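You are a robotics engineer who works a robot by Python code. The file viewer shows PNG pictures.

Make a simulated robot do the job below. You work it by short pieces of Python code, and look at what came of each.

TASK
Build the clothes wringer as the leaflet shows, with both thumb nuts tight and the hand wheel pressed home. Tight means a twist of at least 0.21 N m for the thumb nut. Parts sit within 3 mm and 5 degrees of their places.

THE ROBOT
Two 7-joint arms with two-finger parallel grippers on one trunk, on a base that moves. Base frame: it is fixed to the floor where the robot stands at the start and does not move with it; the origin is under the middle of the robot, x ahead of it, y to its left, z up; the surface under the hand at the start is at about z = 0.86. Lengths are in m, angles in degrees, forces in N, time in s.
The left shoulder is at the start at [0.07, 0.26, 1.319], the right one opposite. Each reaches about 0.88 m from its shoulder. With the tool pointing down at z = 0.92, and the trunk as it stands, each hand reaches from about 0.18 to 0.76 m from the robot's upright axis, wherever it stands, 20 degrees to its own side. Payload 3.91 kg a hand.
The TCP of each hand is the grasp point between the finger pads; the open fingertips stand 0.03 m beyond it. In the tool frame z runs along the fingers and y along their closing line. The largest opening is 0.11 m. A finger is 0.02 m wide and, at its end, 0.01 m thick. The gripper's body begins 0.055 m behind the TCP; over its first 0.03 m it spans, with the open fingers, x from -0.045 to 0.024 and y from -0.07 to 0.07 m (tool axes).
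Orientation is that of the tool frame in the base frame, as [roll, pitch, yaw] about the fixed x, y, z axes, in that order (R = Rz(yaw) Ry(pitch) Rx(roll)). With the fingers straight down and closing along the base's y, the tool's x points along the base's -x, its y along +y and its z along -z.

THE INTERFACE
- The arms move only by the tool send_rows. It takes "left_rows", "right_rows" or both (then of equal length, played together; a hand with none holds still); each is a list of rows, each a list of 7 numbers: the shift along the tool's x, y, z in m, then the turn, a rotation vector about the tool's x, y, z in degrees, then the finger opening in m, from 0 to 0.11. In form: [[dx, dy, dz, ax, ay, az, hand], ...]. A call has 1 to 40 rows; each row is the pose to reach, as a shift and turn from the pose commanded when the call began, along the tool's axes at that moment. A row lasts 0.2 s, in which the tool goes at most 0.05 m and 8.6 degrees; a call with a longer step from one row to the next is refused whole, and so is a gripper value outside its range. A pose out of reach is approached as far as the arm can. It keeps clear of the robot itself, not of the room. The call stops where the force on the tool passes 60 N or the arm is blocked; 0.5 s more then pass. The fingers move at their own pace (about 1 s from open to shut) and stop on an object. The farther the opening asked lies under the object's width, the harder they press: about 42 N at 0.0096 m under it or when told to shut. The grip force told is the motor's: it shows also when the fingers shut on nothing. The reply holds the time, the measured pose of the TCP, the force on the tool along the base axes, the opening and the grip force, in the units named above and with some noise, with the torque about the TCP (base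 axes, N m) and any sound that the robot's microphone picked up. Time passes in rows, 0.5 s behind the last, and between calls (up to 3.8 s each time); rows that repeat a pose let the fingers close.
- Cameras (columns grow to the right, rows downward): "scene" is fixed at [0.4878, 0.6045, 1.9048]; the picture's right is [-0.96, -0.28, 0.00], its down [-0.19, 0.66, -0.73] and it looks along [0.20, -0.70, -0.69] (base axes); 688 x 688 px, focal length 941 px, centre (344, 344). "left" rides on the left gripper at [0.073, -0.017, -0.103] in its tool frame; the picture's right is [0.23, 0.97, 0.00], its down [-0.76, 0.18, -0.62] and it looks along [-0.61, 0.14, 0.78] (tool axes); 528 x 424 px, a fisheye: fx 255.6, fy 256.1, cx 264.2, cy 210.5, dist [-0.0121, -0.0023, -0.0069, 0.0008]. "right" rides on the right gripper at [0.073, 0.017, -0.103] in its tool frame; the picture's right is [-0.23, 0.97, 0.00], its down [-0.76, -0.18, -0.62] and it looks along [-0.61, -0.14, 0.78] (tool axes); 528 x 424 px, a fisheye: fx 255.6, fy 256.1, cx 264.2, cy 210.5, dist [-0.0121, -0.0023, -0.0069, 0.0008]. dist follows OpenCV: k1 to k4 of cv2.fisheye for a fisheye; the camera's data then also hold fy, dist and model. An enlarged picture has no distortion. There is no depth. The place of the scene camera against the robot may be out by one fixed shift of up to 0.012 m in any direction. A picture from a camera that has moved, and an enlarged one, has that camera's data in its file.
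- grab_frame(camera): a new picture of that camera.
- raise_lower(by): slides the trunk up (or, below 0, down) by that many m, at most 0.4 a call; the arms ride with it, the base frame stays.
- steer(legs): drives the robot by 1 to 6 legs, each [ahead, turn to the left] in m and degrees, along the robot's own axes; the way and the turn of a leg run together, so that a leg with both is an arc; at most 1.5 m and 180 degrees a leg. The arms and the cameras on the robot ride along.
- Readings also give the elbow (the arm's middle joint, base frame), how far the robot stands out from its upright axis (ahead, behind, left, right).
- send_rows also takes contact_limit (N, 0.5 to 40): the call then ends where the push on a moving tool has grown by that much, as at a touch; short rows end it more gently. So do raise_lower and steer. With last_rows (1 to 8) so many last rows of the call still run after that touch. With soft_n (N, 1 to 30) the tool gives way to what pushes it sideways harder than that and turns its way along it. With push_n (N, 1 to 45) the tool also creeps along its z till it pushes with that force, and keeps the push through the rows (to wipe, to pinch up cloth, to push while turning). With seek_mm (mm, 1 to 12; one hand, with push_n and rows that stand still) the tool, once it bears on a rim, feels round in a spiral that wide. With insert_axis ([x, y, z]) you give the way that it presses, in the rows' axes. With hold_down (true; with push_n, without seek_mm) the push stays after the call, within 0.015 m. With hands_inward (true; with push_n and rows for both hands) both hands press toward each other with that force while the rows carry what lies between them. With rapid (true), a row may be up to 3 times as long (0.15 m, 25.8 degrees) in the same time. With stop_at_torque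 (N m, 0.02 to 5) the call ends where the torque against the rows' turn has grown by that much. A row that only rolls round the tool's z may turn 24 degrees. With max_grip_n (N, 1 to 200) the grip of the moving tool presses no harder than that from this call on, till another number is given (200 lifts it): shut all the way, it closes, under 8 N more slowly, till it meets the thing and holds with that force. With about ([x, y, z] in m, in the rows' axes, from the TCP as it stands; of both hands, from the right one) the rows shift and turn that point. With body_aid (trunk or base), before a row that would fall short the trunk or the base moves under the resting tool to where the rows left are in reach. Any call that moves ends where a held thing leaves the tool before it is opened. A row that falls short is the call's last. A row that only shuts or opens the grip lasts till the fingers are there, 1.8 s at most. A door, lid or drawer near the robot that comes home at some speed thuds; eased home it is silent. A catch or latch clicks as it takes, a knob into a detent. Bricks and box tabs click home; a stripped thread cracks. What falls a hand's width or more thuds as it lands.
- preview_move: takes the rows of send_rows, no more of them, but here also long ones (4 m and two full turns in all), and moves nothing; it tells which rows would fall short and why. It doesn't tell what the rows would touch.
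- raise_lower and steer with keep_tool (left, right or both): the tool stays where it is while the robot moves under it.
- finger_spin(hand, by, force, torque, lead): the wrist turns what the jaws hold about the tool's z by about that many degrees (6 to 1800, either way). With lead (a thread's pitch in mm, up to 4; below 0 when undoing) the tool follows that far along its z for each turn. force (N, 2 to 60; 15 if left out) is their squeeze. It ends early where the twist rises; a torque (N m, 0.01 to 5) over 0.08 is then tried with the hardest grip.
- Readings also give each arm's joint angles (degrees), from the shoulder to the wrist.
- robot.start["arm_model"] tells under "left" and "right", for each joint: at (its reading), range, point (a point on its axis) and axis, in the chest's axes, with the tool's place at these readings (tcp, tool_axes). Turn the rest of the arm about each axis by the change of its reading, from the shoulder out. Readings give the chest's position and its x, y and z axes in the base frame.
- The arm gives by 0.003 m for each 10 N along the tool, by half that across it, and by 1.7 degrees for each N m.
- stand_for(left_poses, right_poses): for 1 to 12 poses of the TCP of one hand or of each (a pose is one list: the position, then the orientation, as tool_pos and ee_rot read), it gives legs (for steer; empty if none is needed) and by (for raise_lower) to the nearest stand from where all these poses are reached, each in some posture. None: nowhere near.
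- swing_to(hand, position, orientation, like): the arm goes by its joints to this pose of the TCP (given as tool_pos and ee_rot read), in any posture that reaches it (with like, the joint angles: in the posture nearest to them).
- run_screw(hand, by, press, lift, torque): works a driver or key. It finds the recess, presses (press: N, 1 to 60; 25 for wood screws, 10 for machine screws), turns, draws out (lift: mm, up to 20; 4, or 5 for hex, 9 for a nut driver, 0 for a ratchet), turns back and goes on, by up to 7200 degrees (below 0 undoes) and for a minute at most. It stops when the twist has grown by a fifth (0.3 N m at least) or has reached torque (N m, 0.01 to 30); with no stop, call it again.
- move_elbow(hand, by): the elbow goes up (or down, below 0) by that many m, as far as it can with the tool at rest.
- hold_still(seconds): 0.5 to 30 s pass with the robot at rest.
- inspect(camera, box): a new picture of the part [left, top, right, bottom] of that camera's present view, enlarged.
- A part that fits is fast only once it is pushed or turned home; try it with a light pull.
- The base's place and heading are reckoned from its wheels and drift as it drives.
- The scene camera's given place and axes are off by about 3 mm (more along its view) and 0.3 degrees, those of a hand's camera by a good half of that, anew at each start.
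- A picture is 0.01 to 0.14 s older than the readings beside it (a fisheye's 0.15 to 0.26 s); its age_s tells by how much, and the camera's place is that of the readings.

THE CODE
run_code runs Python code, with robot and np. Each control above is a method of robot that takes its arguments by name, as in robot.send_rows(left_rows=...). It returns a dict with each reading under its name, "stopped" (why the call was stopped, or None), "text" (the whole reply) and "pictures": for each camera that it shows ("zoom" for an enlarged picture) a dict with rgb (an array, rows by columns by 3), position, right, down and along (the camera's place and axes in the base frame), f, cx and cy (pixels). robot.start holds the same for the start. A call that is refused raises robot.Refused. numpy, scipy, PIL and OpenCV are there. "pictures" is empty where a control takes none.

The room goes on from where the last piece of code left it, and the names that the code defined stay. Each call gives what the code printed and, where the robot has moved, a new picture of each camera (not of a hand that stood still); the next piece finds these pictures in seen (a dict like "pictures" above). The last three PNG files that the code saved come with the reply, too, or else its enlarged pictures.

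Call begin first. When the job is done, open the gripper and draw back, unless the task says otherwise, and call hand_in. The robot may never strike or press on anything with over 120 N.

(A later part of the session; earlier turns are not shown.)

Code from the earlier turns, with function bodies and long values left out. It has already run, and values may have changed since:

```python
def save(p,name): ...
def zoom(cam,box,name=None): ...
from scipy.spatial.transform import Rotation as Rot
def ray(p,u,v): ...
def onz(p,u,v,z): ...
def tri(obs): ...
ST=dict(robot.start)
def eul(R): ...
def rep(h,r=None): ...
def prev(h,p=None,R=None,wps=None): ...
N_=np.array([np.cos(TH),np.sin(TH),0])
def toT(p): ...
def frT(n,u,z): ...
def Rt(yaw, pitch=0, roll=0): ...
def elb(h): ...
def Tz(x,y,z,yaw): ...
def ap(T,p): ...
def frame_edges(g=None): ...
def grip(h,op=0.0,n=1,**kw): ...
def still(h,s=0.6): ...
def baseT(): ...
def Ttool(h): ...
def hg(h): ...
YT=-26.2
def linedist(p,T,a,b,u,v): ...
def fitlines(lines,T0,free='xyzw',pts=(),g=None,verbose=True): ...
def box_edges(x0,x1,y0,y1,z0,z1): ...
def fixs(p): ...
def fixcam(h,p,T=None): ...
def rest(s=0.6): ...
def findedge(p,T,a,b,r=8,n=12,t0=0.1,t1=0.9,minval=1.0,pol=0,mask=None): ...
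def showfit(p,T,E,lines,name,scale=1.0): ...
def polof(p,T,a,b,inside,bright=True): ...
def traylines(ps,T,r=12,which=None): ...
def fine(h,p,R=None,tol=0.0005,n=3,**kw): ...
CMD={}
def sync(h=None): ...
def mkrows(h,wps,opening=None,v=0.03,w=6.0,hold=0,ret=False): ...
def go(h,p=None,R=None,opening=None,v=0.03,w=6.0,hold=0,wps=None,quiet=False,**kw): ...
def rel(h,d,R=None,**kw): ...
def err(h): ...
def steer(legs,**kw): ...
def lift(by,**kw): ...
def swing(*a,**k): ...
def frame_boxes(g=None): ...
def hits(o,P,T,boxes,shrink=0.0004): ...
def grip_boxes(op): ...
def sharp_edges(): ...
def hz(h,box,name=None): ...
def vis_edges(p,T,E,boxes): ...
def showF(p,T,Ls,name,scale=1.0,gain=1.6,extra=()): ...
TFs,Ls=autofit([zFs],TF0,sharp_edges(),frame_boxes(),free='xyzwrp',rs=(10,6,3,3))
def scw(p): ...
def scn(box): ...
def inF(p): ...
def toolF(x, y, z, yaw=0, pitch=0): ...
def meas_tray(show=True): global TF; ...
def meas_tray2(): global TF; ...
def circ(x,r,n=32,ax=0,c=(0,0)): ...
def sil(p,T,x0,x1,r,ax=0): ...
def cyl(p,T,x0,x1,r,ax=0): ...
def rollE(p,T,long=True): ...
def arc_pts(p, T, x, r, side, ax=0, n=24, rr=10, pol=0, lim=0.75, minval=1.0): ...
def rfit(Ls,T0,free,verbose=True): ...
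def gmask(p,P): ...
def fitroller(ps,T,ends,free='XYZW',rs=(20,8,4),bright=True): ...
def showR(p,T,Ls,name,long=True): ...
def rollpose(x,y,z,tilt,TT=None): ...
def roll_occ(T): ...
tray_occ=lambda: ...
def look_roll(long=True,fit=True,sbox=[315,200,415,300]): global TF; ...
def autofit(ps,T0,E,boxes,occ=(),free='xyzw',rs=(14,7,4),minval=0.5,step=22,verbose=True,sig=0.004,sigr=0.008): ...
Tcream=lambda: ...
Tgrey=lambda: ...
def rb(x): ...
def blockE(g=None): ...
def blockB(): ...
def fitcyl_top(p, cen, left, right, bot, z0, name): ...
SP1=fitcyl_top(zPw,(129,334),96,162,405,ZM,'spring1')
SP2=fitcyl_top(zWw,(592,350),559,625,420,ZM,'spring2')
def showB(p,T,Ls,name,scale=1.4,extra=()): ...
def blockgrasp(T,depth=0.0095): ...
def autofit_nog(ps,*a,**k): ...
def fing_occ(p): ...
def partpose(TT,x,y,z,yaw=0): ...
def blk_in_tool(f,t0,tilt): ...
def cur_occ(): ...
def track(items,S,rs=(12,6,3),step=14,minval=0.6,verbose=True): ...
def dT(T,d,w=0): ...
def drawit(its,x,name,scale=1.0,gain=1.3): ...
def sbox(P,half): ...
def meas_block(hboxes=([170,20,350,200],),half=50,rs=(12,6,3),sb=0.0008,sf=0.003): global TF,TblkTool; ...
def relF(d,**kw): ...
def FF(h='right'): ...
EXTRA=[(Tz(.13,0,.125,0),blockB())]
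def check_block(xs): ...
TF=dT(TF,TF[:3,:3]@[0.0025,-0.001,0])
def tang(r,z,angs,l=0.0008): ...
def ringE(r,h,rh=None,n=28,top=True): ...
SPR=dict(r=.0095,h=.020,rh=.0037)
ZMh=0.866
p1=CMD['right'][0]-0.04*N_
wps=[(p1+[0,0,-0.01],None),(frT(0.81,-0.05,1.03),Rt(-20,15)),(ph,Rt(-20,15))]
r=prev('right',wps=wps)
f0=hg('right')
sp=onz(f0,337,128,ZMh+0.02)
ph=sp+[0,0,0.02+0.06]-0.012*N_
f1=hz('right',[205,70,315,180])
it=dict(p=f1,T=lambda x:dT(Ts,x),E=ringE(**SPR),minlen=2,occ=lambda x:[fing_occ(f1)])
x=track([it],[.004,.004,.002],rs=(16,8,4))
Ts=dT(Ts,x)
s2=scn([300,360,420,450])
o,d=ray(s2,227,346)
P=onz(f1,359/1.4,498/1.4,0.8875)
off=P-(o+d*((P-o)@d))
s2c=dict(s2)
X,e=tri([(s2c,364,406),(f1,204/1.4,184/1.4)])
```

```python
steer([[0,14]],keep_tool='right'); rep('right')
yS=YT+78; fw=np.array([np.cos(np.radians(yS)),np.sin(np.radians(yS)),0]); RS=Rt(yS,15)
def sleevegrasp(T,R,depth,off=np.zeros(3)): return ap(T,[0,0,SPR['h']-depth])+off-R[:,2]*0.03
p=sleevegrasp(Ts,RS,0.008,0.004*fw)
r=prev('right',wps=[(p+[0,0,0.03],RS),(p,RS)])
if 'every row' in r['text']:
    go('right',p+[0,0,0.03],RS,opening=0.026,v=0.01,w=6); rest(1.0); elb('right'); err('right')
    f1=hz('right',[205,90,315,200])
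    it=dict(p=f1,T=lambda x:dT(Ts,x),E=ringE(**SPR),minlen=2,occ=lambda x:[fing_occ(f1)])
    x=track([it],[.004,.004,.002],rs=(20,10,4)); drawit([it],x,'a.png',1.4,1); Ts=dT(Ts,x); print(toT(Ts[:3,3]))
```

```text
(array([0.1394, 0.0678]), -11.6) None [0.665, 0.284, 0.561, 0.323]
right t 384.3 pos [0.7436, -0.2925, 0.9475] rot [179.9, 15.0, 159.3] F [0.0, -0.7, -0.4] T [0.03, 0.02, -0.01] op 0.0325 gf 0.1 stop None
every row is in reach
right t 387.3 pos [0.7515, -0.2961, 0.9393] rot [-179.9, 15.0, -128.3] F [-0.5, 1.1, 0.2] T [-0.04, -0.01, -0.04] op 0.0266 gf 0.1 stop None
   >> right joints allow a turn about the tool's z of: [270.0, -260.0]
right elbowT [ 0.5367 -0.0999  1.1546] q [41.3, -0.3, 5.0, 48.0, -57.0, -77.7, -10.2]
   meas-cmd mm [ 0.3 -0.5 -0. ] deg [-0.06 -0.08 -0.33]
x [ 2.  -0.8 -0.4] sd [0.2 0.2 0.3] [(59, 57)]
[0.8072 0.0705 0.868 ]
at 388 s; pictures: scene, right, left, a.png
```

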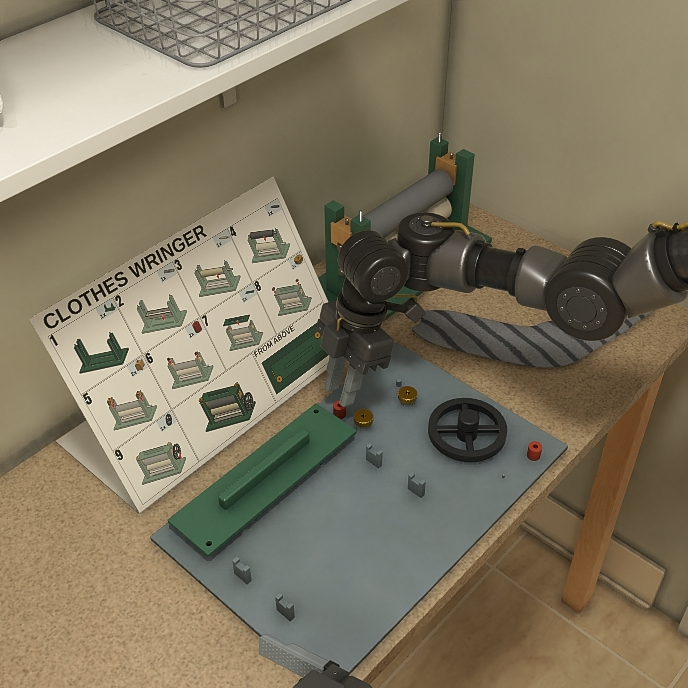

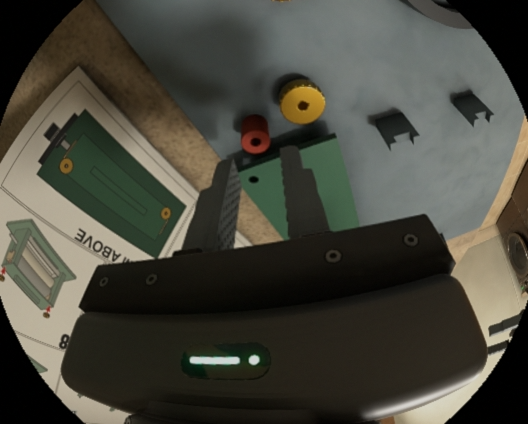

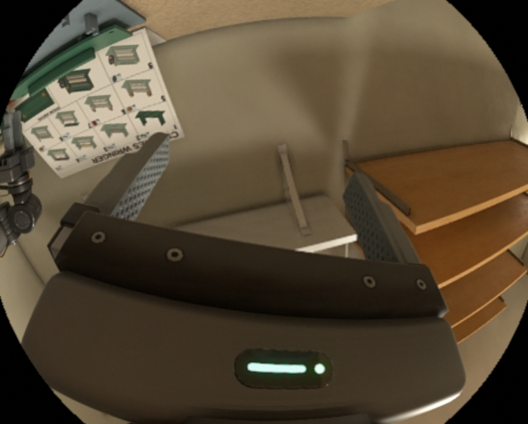

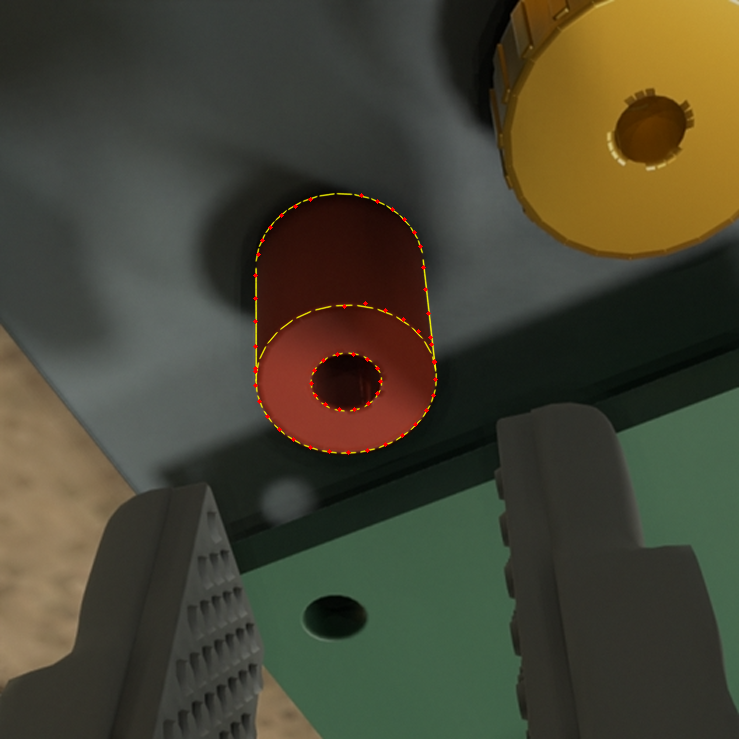

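```python
p=sleevegrasp(Ts,RS,0.0085,0.0035*fw)
go('right',p+[0,0,0.012],RS,v=0.004,quiet=True); rest(); err('right')
r=go('right',p,RS,v=0.001,contact_limit=2.5); rest(); err('right')
f1=hz('right',[205,100,315,210]); it=dict(p=f1,T=lambda x:dT(Ts,x),E=ringE(**SPR),minlen=2,occ=lambda x:[fing_occ(f1)])
x=track([it],[.002,.002,.002],rs=(12,6,4)); drawit([it],x,'a.png',1.4,1); Ts=dT(Ts,x); print(np.linalg.inv(Ttool('right'))@Ts)
s2=scn([310,370,380,440]); save(s2,'b.png')
```

```text
meas-cmd mm [-1.9 -1.7  2.6] deg [-0.06 -0.08 -0.33]
right t 393.2 pos [0.7528, -0.2978, 0.9099] rot [-179.9, 15.0, -128.5] F [-1.1, -0.6, 0.3] T [-0.02, 0.03, 0.0] op 0.0266 gf 0.1 stop None
   >> right joints allow a turn about the tool's z of: [360.0, -260.0]
   meas-cmd mm [ 0.2 -1.2  1.7] deg [-0.06 -0.08 -0.33]
x [ 0.1 -0.1  0.6] sd [0.2 0.1 0.2] [(64, 57)]
[[-0.6013 -0.7559 -0.2588  0.0058]
 [-0.7823  0.6229 -0.0017  0.0008]
 [ 0.1625  0.2015 -0.9659  0.0415]
 [ 0.      0.      0.      1.    ]]
at 394 s; pictures: scene, right, a.png, b.png
```

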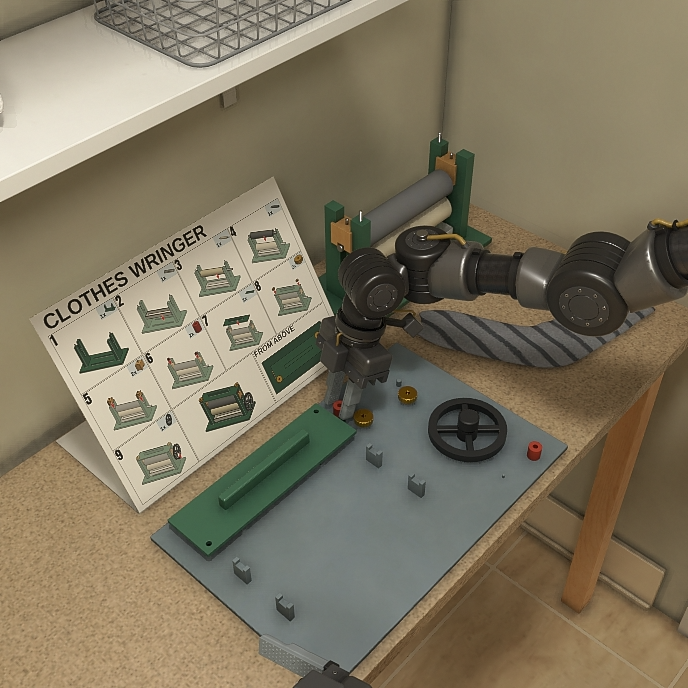

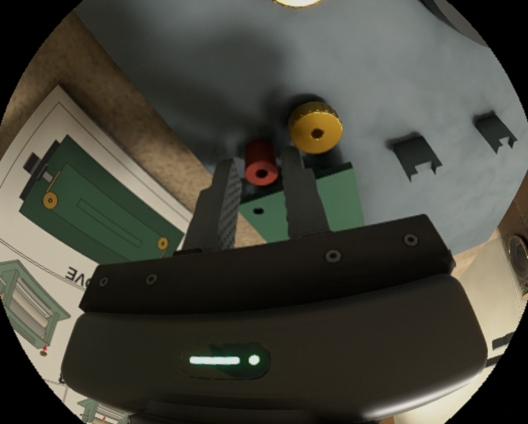

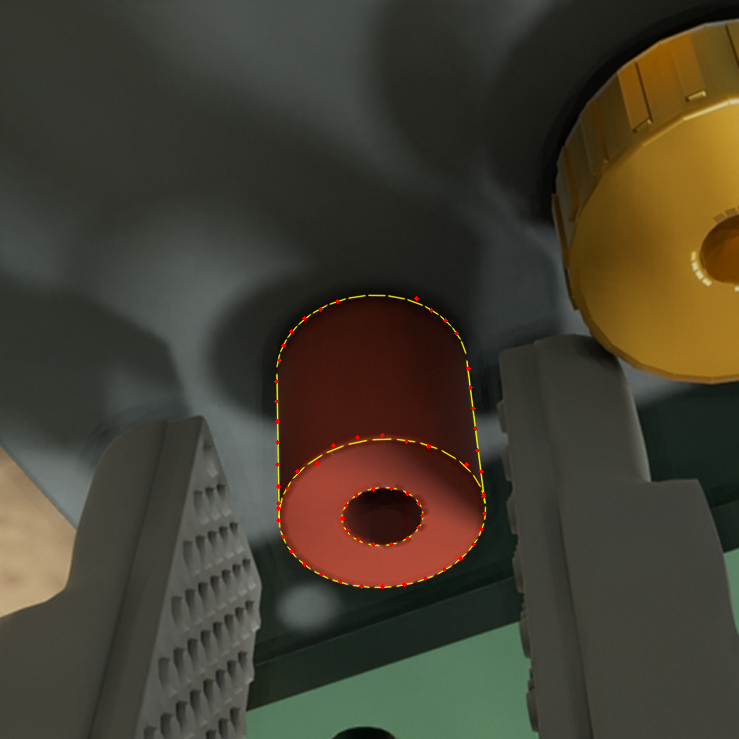

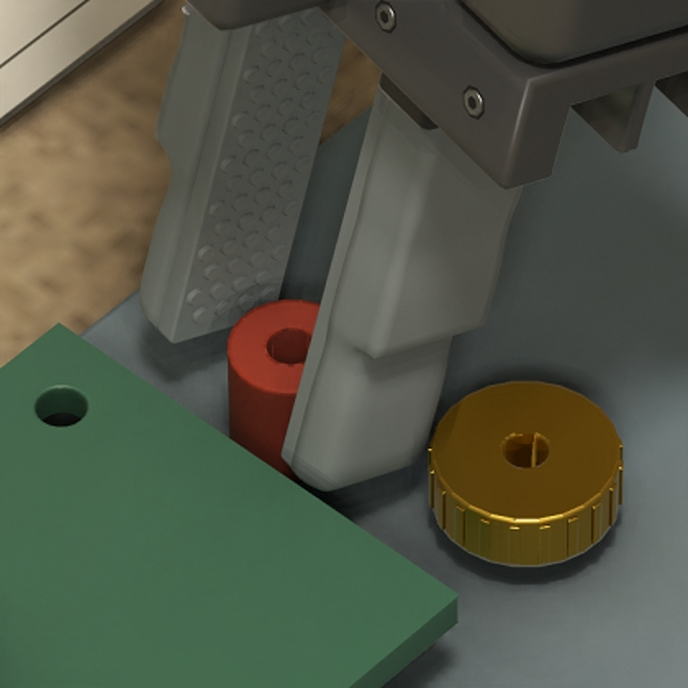

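```python
grip('right',0.0,3,max_grip_n=15); rest(); rep('right')
rel('right',[0,0,0.012],v=0.003,contact_limit=4); rel('right',[0,0,0.04],v=0.01,quiet=True); rest()
def tiltM(tilt,t):
    c,s=np.cos(np.radians(tilt)),np.sin(np.radians(tilt)); M=np.eye(4);M[:3,:3]=[[0,-c,-s],[-1,0,0],[0,s,-c]];M[:3,3]=t; return M
def rotM(M,x): 
    N=dT(M,x[:3]); N[:3,:3]=Rot.from_rotvec([x[3],x[4],0]).as_matrix()@M[:3,:3]; return N
def ring_in_tool(M0,dims,box=[215,115,305,205],S=[.001,.001,.001,.005,.02]):
    f=hz('right',box); it=dict(p=f,T=lambda x:f['T']@rotM(M0,x),E=ringE(**dims),minlen=2,occ=lambda x:[(f['T'],[((-.011,f['op']/2+.0005,-.06),(.011,f['op']/2+.02,.030)),((-.011,-f['op']/2-.02,-.06),(.011,-f['op']/2-.0005,.030))])])
    x=track([it],S,rs=(12,6,3)); drawit([it],x,'a.png',1.4,1); M=rotM(M0,x); print('in tool',M[:3,3],'axis',M[:3,2]); return M
TsprTool=ring_in_tool(tiltM(15,[0.0058,0,0.0415]),SPR); rep('right')
```

```text
right t 395.3 pos [0.7528, -0.2978, 0.9104] rot [-180.0, 14.9, -128.5] F [0.7, -0.2, 0.2] T [0.01, 0.0, -0.02] op 0.0173 gf 12.5 stop None
   >> right joints allow a turn about the tool's z of: [360.0, -260.0]
right t 395.9 pos [0.7529, -0.2978, 0.9104] rot [-180.0, 14.9, -128.5] F [-1.4, 0.2, -1.1] T [0.01, 0.0, 0.0] op 0.0173 gf 12.0 stop None
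right t 397.1 pos [0.7529, -0.2967, 0.9209] rot [-179.9, 15.0, -128.5] F [1.1, -0.3, 0.3] T [-0.03, -0.02, 0.03] op 0.0173 gf 12.5 stop None
   >> right joints allow a turn about the tool's z of: [260.0, -260.0]
x [-0.1 -0.2 -0.9  5.   5.9] sd [0.1 0.1 0.2 3.  3.3] [(44, 43)]
in tool [ 0.0057 -0.0002  0.0406] axis [-0.2645  0.0048 -0.9644]
right t 398.9 pos [0.7517, -0.2995, 0.9633] rot [-180.0, 14.9, -128.5] F [0.1, 0.5, 0.2] T [0.0, -0.02, 0.01] op 0.0173 gf 12.4 stop None
at 399 s; pictures: scene, right, a.png
```

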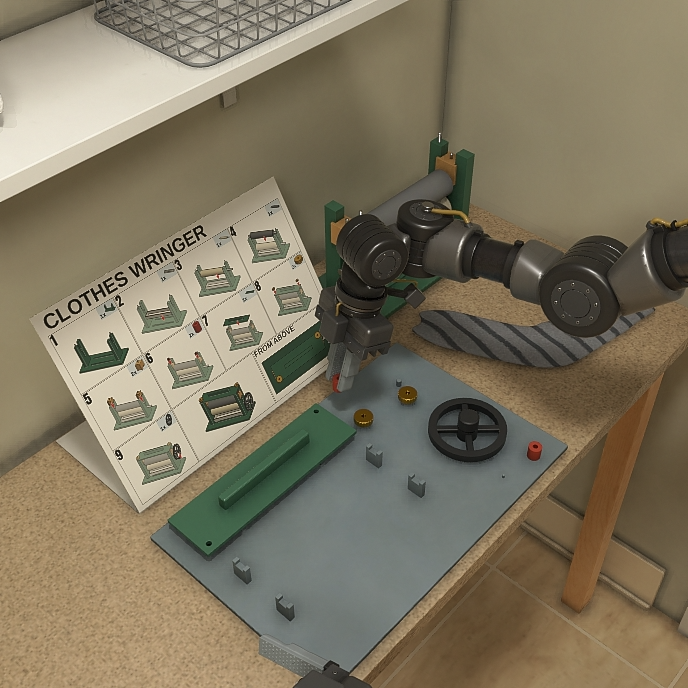

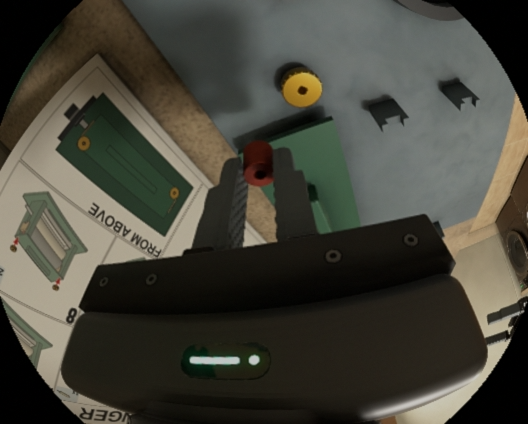

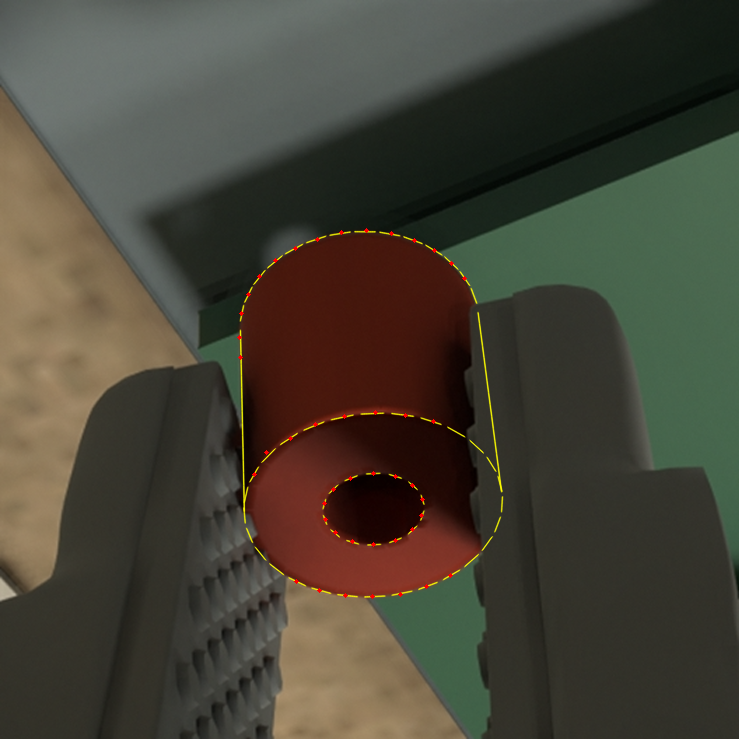

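```python
TsprTool=tiltM(15.1,[0.0057,-0.0001,0.041])
rel('right',[0,0,0.03]-0.02*N_,v=0.01,quiet=True)
steer([[0,-25.2-ST['robot x, y, heading'][2]]])
dn=0.21-baseT()[0][0]
p,R=partpose(TsprTool,-0.095,-0.005-dn,0.208); p1=p-0.04*N_;p1[2]=1.03
wps=[(p1,R),(p,R)]
r=prev('right',wps=wps)
def meas_ring(TT,dims,hboxes=([170,20,350,200],),half=40,rs=(12,6,3),sb=0.0005,sf=0.003,rad=None):
    global TF
    Tt=Ttool('right'); TF0_=TF.copy(); M0=TT.copy(); op=ST['right_opening']
    fF=lambda x:dT(TF0_,x[:3],x[3]); fB=lambda x:Tt@dT(M0,x[4:7]); toS=lambda x:TFs@np.linalg.inv(fF(x))
    hs=[hz('right',b) for b in hboxes]; s=fixs(zoom('scene',sbox(ap(Tt@M0,[0,0,0.0]),half)))
    built=lambda x:[(fF(x)@a,b) for a,b in EXTRA]+cur_occ(); rr=dims['r']; own=[((-rr,-rr,0),(rr,rr,dims['h']))]
    fo=[((-.011,op/2+.0005,-.06),(.011,op/2+.02,.0305)),((-.011,-op/2-.02,-.06),(.011,-op/2-.0005,.0305)),((-.045,-.072,-.10),(.026,.072,-.044))]
    items=[]
    for h in hs: items+=[dict(p=h,T=fF,E=sharp_edges(),B=frame_boxes(),occ=lambda x:[(fB(x),own),(Tt,fo)]+built(x)),dict(p=h,T=fB,E=ringE(**dims),minlen=2,occ=lambda x:[(Tt,fo),(fF(x),frame_boxes())])]
    items.append(dict(p=s,T=lambda x:toS(x)@fB(x),E=ringE(**dims),minlen=2,occ=lambda x:[(toS(x)@Tt,fo),(TFs,frame_boxes())]+[(TFs@a,b) for a,b in EXTRA]))
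    x=track(items,[sf,sf,sf,.005,sb,sb,sb],rs=rs)
    drawit(items[:2],x,'a.png',1.4); drawit([dict(p=s,T=lambda x:TFs,E=frame_edges(),B=frame_boxes()),items[-1]],x,'c.png')
    TF=fF(x); TT=dT(M0,x[4:7]); M=np.linalg.inv(TF)@Tt@TT
    print('part in frame',(M[:3,3]*1000).round(1),'rot',np.round(eul(M[:3,:3]),2)); return M,TT
if 'every row' in r['text']:
    go('right',wps=wps,v=0.02); elb('right')
    steer([[dn,0]],contact_limit=5); rep('right')
    M,_=meas_ring(TsprTool,SPR,hboxes=([200,20,380,200],[30,80,170,220]),rs=(20,10,5,3),sb=0.0002)
```

```text
(array([0.1385, 0.0712]), -25.0) None [0.679, 0.284, 0.562, 0.33]
every row is in reach
right t 406.1 pos [0.7229, -0.5332, 1.1105] rot [-180.0, 14.9, 152.5] F [-0.7, -0.2, 0.6] T [0.0, 0.02, -0.01] op 0.0173 gf 12.7 stop None
   >> right joints allow a turn about the tool's z of: [250.0, -320.0]
right elbowT [ 0.5413 -0.1867  1.2231] q [54.6, 0.5, 3.2, 54.6, -29.8, -94.7, 29.4]
(array([0.2095, 0.0685]), -24.9) None [0.768, 0.284, 0.561, 0.327]
right t 408.8 pos [0.7843, -0.5639, 1.11] rot [-180.0, 15.1, 152.3] F [-0.6, 0.5, -0.4] T [-0.02, -0.04, -0.01] op 0.0173 gf 12.3 stop None
x [-1.6  0.3 -0.4 -4.7 -0.  -0.1 -0.1] sd [0.1 0.1 0.2 0.8 0.1 0.1 0.2] [(49, 40), (43, 43), (58, 55), (22, 21)]
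part in frame [-97.1  -7.6 208.4] rot [-0.   0.   0.3]
at 409 s; pictures: scene, right, left, a.png, c.png
```

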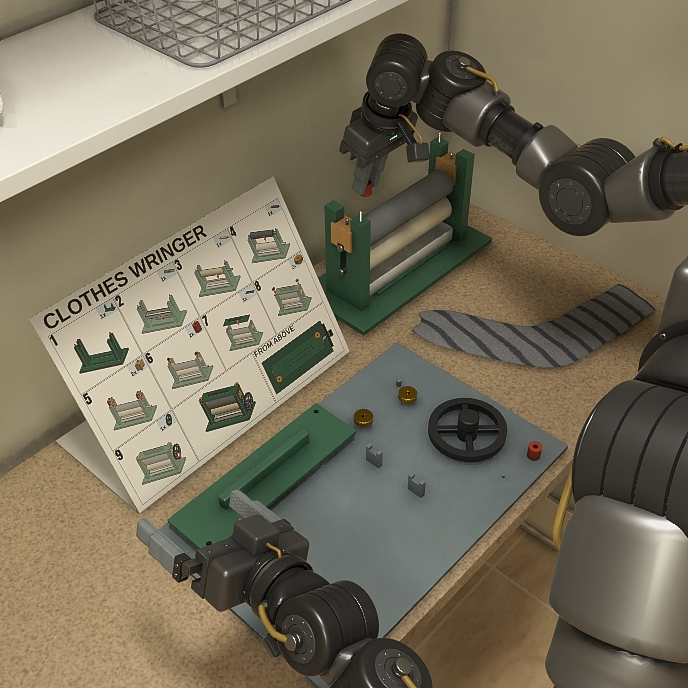

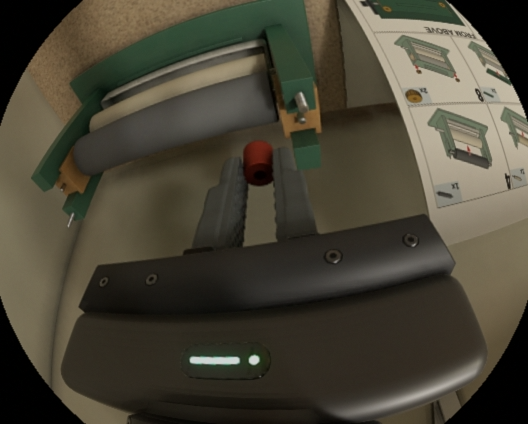

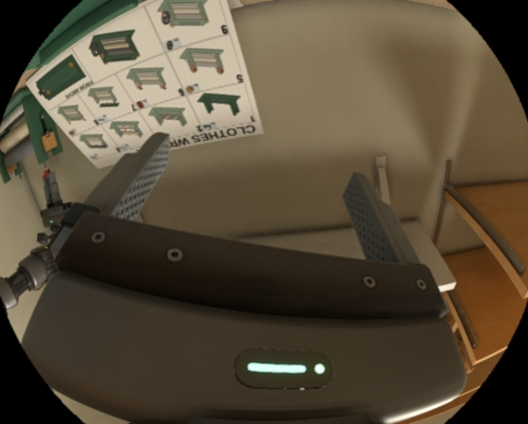

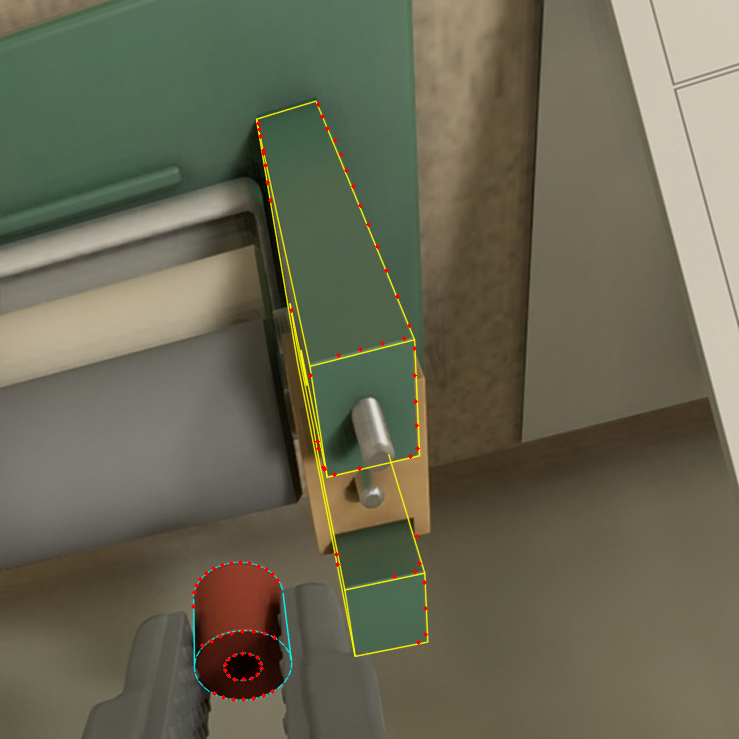

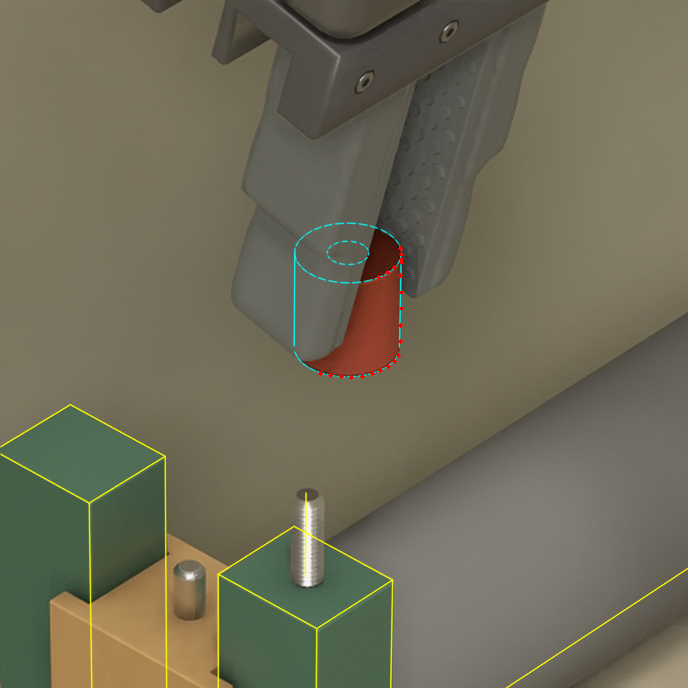

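```python
def place_ring(TT,dims,xy,ztop,zin,tol=0.0005,tries=6,cl=3.0):
    M,_=meas_ring(TT,dims,rs=(8,5,3),sb=0.0002,sf=0.0015)
    for k in range(tries):
        e=np.array(xy)-M[:2,3]
        if np.linalg.norm(e)>tol:
            relF([e[0]*0.8,e[1]*0.8,0.0 if M[2,3]>ztop+0.0005 else 0.0008],v=0.001,quiet=True); rest(); M,_=meas_ring(TT,dims,rs=(8,5,3),sb=0.0002,sf=0.0015)
            e=np.array(xy)-M[:2,3]
            if np.linalg.norm(e)>tol*1.6: continue
        r=relF([0,0,zin-M[2,3]],v=0.001,contact_limit=cl,quiet=True); still('right'); FF(); M,_=meas_ring(TT,dims,rs=(8,5,3),sb=0.0002,sf=0.0015)
        if M[2,3]<ztop-0.003: return M,True
    return M,False
p,R=partpose(TsprTool,-0.1303,0.0,0.206); p2,_=partpose(TsprTool,-0.1303,0.0,0.177)
go('right',p,R,v=0.005,contact_limit=4,quiet=True); rest(); go('right',p2,R,v=0.003,contact_limit=3); rest(); err('right')
M,ok=place_ring(TsprTool,SPR,(-0.1303,0.0),0.1733,0.166); print(ok)
```

```text
right t 413.6 pos [0.8067, -0.5381, 1.0798] rot [-180.0, 15.1, 152.3] F [0.7, 0.7, -0.2] T [0.01, 0.03, -0.01] op 0.0173 gf 12.0 stop None
   >> right joints allow a turn about the tool's z of: [230.0, -250.0]
   meas-cmd mm [0.4 0.1 0.7] deg [0.05 0.09 0.3 ]
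x [ 0.4 -0.   0.1  2.8 -0.1 -0.2 -0.1] sd [0.3 0.1 0.2 2.8 0.1 0.1 0.2] [(64, 63), (37, 37), (15, 14)]
part in frame [-130.3    0.2  177.7] rot [-0.1  -0.    0.14]
right t 417.6 pos [0.8061, -0.5367, 1.0672] rot [-180.0, 15.1, 152.3] F [-0.1, -0.3, -1.2] T [0.01, -0.02, 0.01] op 0.0173 gf 12.5 stop None
   F frame [ 0.3  0.1 -1.2] T frame [0.01 0.02 0.01]
x [ 0.1  0.3  0.4  2.1 -0.1 -0.1 -0.1] sd [0.4 0.2 0.2 2.9 0.1 0.1 0.2] [(79, 77), (29, 27), (11, 8)]
part in frame [-130.8   -0.7  165.2] rot [-0.   -0.    0.02]
True
at 418 s; pictures: scene, right, a.png, c.png
```

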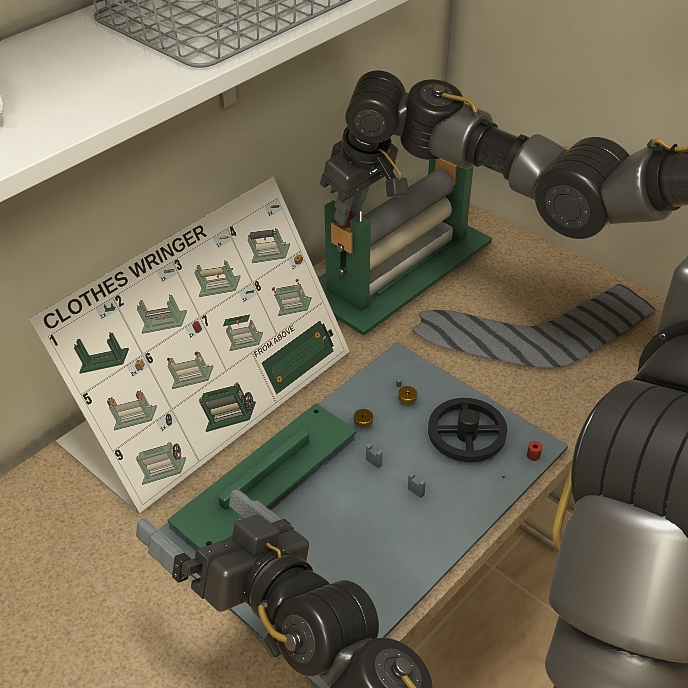

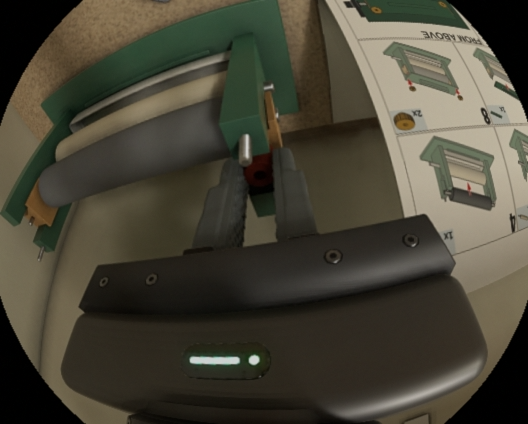

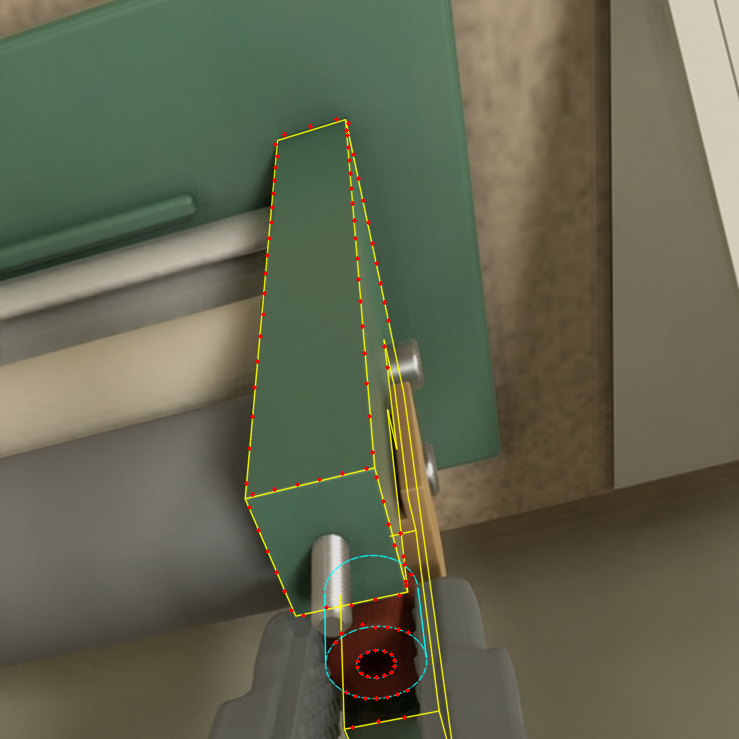

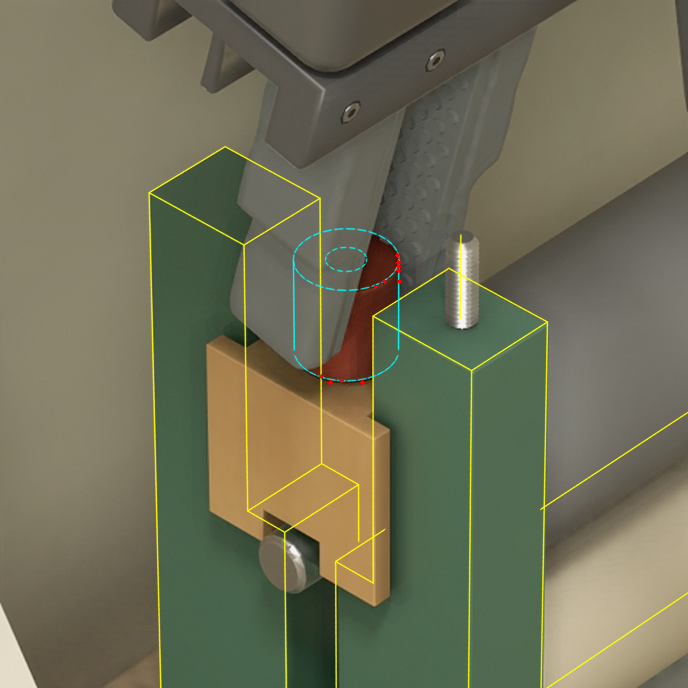

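```python
r=relF([0.0002,0.0004,-0.005],v=0.001,contact_limit=3); still('right'); FF(); print(inF((Ttool('right')@TsprTool)[:3,3]))
grip('right',0.030,2)
relF([0,0,0.045],v=0.006,contact_limit=4); rest()
def check_sleeve(xs):
    s2=scn(sbox(ap(TF,[xs*.13,0,.175]),35)); Tg=TF@Tz(xs*.13,0,.1635,0)
    it=dict(p=s2,T=lambda x:dT(Tg,x),E=ringE(**SPR),minlen=2,occ=lambda x:[(TF,frame_boxes()),(Ttool('right'),grip_boxes(0.03))])
    x=track([it],[.0007,.0007,.003],rs=(8,4,3)); print('sleeve in frame',(inF(dT(Tg,x)[:3,3])*1000).round(1)); drawit([it],x,'c.png')
check_sleeve(-1)
```

```text
right t 419.1 pos [0.8072, -0.5378, 1.0662] rot [-180.0, 15.1, 152.3] F [0.1, 0.2, 0.5] T [-0.03, -0.01, 0.01] op 0.0173 gf 12.4 stop stopped in row 5 (right hand): the force on the tool changed by as much as was asked; the commanded pose now lies on the row's line, as far along as the tool got
   >> right joints allow a turn about the tool's z of: [230.0, -250.0] | stopped in row 5 (right hand): the force on the tool changed by as much as was asked; the commanded pose now lies on the row's line, as far along as the tool got
right t 419.7 pos [0.8083, -0.5394, 1.0656] rot [-180.0, 15.0, 152.3] F [-0.6, 0.6, 0.2] T [0.02, 0.01, 0.0] op 0.0173 gf 11.9 stop None
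   F frame [-0.3 -0.8  0.2] T frame [-0.02  0.01  0.  ]
[-0.1296  0.0024  0.1634]
right t 420.4 pos [0.8087, -0.5392, 1.0656] rot [180.0, 14.9, 151.9] F [0.4, -0.2, -0.7] T [-0.02, -0.03, -0.02] op 0.0306 gf 0.0 stop None
   >> right joints allow a turn about the tool's z of: [230.0, -250.0]
right t 422.7 pos [0.8084, -0.5406, 1.1134] rot [180.0, 14.9, 151.9] F [-0.1, -1.1, 0.2] T [0.04, 0.01, -0.01] op 0.0306 gf 0.0 stop None
   >> right joints allow a turn about the tool's z of: [240.0, -260.0]
x [1.1 0.7 0.7] sd [0.2 0.7 0.5] [(57, 54)]
sleeve in frame [-131.1    0.7  164.2]
at 423 s; pictures: scene, right, c.png
```

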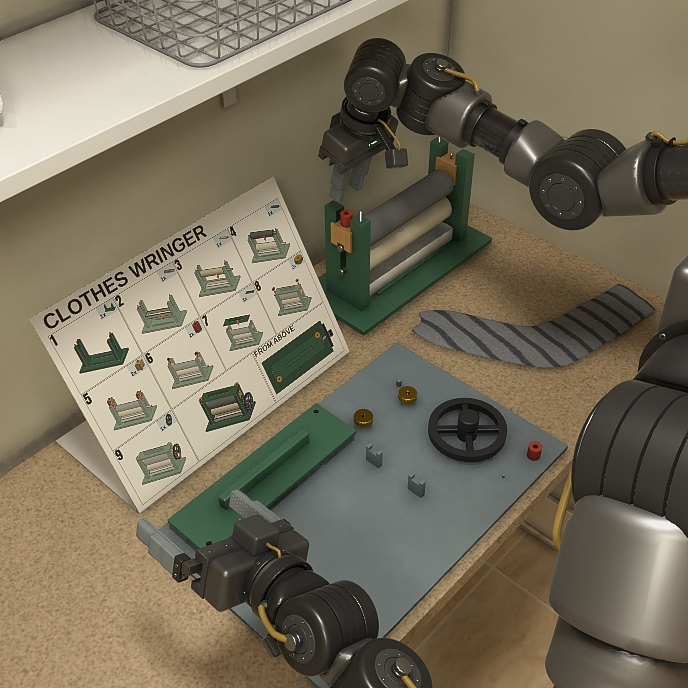

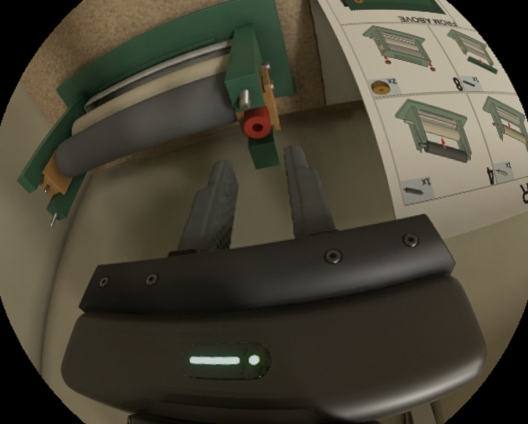

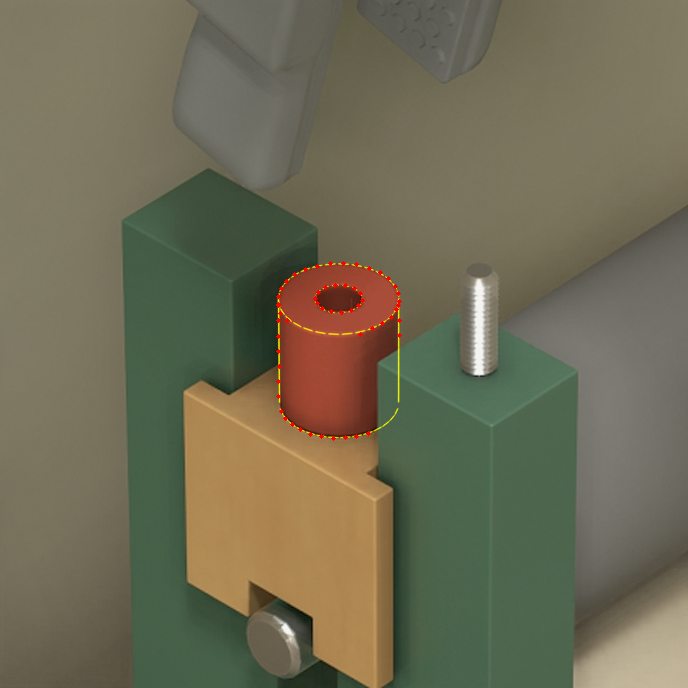

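```python
EXTRA.append((Tz(-.1305,0,.1637,0),[((-.0095,-.0095,0),(.0095,.0095,.02))]))
steer([[-0.25,0]])
ZMh=0.868
sp=np.array([SP2[0],SP2[1],ZMh])+[0.0005,-0.005,0]; RS=Rt(-22,15)
ph=sp+[0,0,0.02+0.06]-0.012*N_
wps=[(frT(0.66,-0.1,1.04),RS),(ph,RS)]
r=prev('right',wps=wps)
if 'every row' in r['text']:
    go('right',wps=wps,opening=0.034,v=0.02,w=6); rest(1.0); elb('right')
    f1=hz('right',[205,70,315,180]); Ts=Tz(*sp,0)
    drawit([dict(p=f1,T=lambda x:Ts,E=ringE(**SPR))],None,'a.png',1.4,1)
```

```text
(array([-0.0411,  0.0639]), -24.5) None [0.78, 0.284, 0.561, 0.323]
every row is in reach
right t 429.0 pos [0.4578, -0.2815, 0.9515] rot [179.8, 15.0, 157.8] F [0.4, 0.5, -0.5] T [-0.02, 0.0, 0.0] op 0.0335 gf 0.1 stop None
   >> right joints allow a turn about the tool's z of: [220.0, -270.0]
right elbowT [ 0.2038 -0.1636  1.0785] q [22.3, -3.4, -11.5, 83.8, -28.6, -91.9, 38.2]
at 430 s; pictures: scene, right, left, a.png
```

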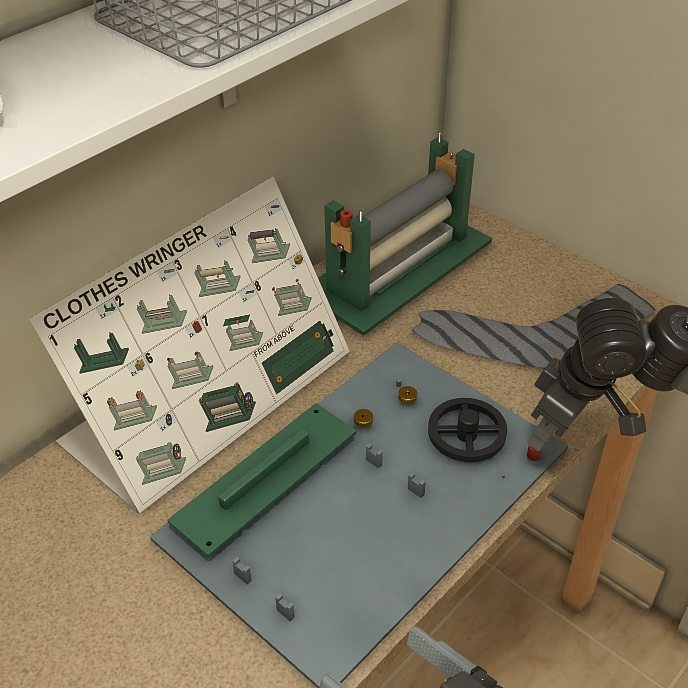

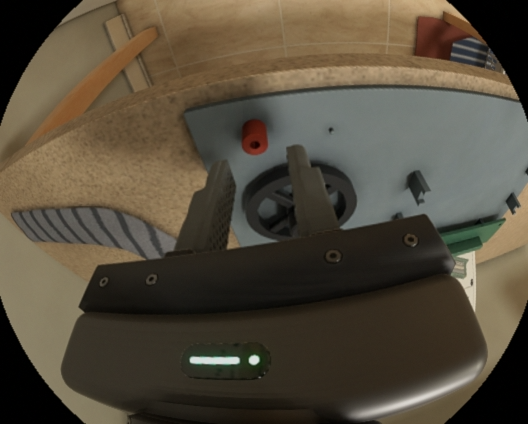

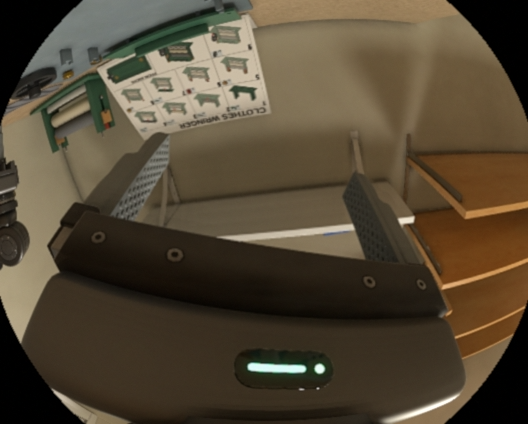

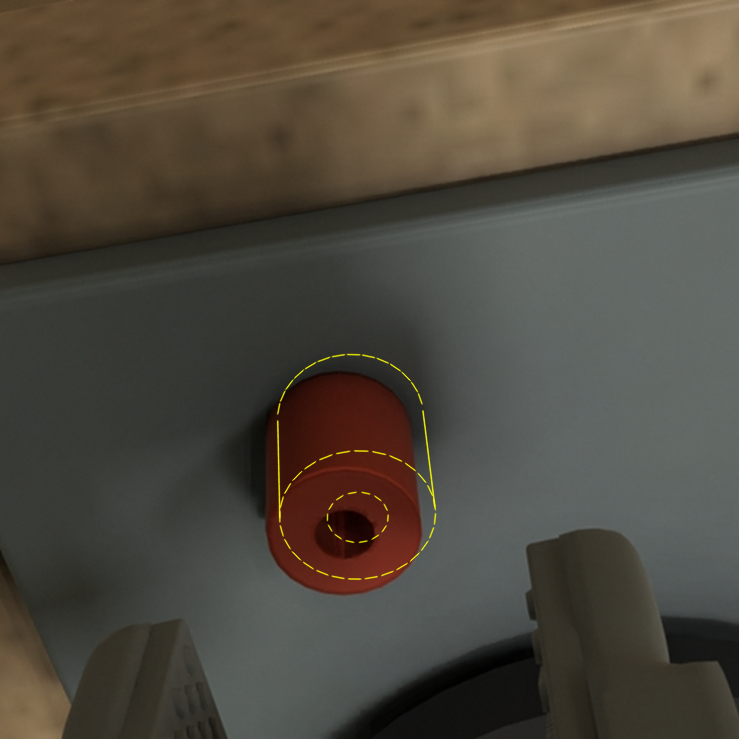

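```python
sp=onz(f1,344/1.4,533/1.4,ZMh+.02); sp[2]=ZMh; Ts=Tz(*sp,0)
def fit_free(T,dims,box,S=[.003,.003,.002],rs=(12,6,4)):
    f=hz('right',box); it=dict(p=f,T=lambda x:dT(T,x),E=ringE(**dims),minlen=2,occ=lambda x:[fing_occ(f)])
    x=track([it],S,rs=rs); drawit([it],x,'b.png',1.4,1); T=dT(T,x); print(toT(T[:3,3])); return T
Ts=fit_free(Ts,SPR,[205,70,315,180],rs=(6,4))
p=sleevegrasp(Ts,RS,0.009)
go('right',p+[0,0,0.018],RS,opening=0.030,v=0.006,quiet=True); rest(); Ts=fit_free(Ts,SPR,[205,90,315,200])
p=sleevegrasp(Ts,RS,0.0095)
go('right',p,RS,v=0.002,contact_limit=3); rest(); err('right')
grip('right',0.0,3); rest(); M0=np.linalg.inv(Ttool('right'))@Ts; print(M0[:3,3])
rel('right',[0,0,0.015],v=0.003,contact_limit=4); rel('right',[0,0,0.04],v=0.01,quiet=True); rest()
TsprTool=ring_in_tool(tiltM(15,[M0[0,3],0,M0[2,3]]),SPR); rep('right')
```

```text
x [-0.7  0.4  1.2] sd [0.2 0.2 0.4] [(65, 59)]
[ 0.5507 -0.0534  0.8692]
x [0.8 0.4 0.1] sd [0.2 0.1 0.3] [(66, 64)]
[ 0.5512 -0.0527  0.8693]
right t 434.1 pos [0.4623, -0.2878, 0.9116] rot [179.7, 14.9, 157.8] F [0.4, 0.1, 0.5] T [0.0, 0.01, -0.01] op 0.0304 gf 0.1 stop None
   >> right joints allow a turn about the tool's z of: [140.0, -340.0]
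   meas-cmd mm [-1.9 -0.   2.9] deg [ 0.31 -0.02 -0.12]
right t 436.5 pos [0.4622, -0.2876, 0.9114] rot [179.8, 14.9, 157.8] F [-0.7, 0.5, 0.5] T [-0.01, 0.04, 0.0] op 0.0178 gf 12.6 stop None
   >> right joints allow a turn about the tool's z of: [140.0, -340.0]
[0.0017 0.0004 0.0431]
right t 438.5 pos [0.4632, -0.2883, 0.9255] rot [179.8, 14.8, 157.8] F [-0.2, -1.3, -0.5] T [0.04, 0.0, -0.03] op 0.0178 gf 12.6 stop None
   >> right joints allow a turn about the tool's z of: [170.0, -340.0]
x [ 0.5 -0.2  1.2  2.5  4.1] sd [0.1 0.1 0.3 3.1 3.4] [(45, 44)]
in tool [ 0.0022 -0.0002  0.0444] axis [-0.2628  0.0024 -0.9649]
right t 440.4 pos [0.4622, -0.2882, 0.9651] rot [179.8, 14.9, 157.8] F [0.7, -0.5, -0.9] T [0.02, 0.03, 0.02] op 0.0178 gf 12.1 stop None
at 440 s; pictures: scene, right, b.png, a.png
```

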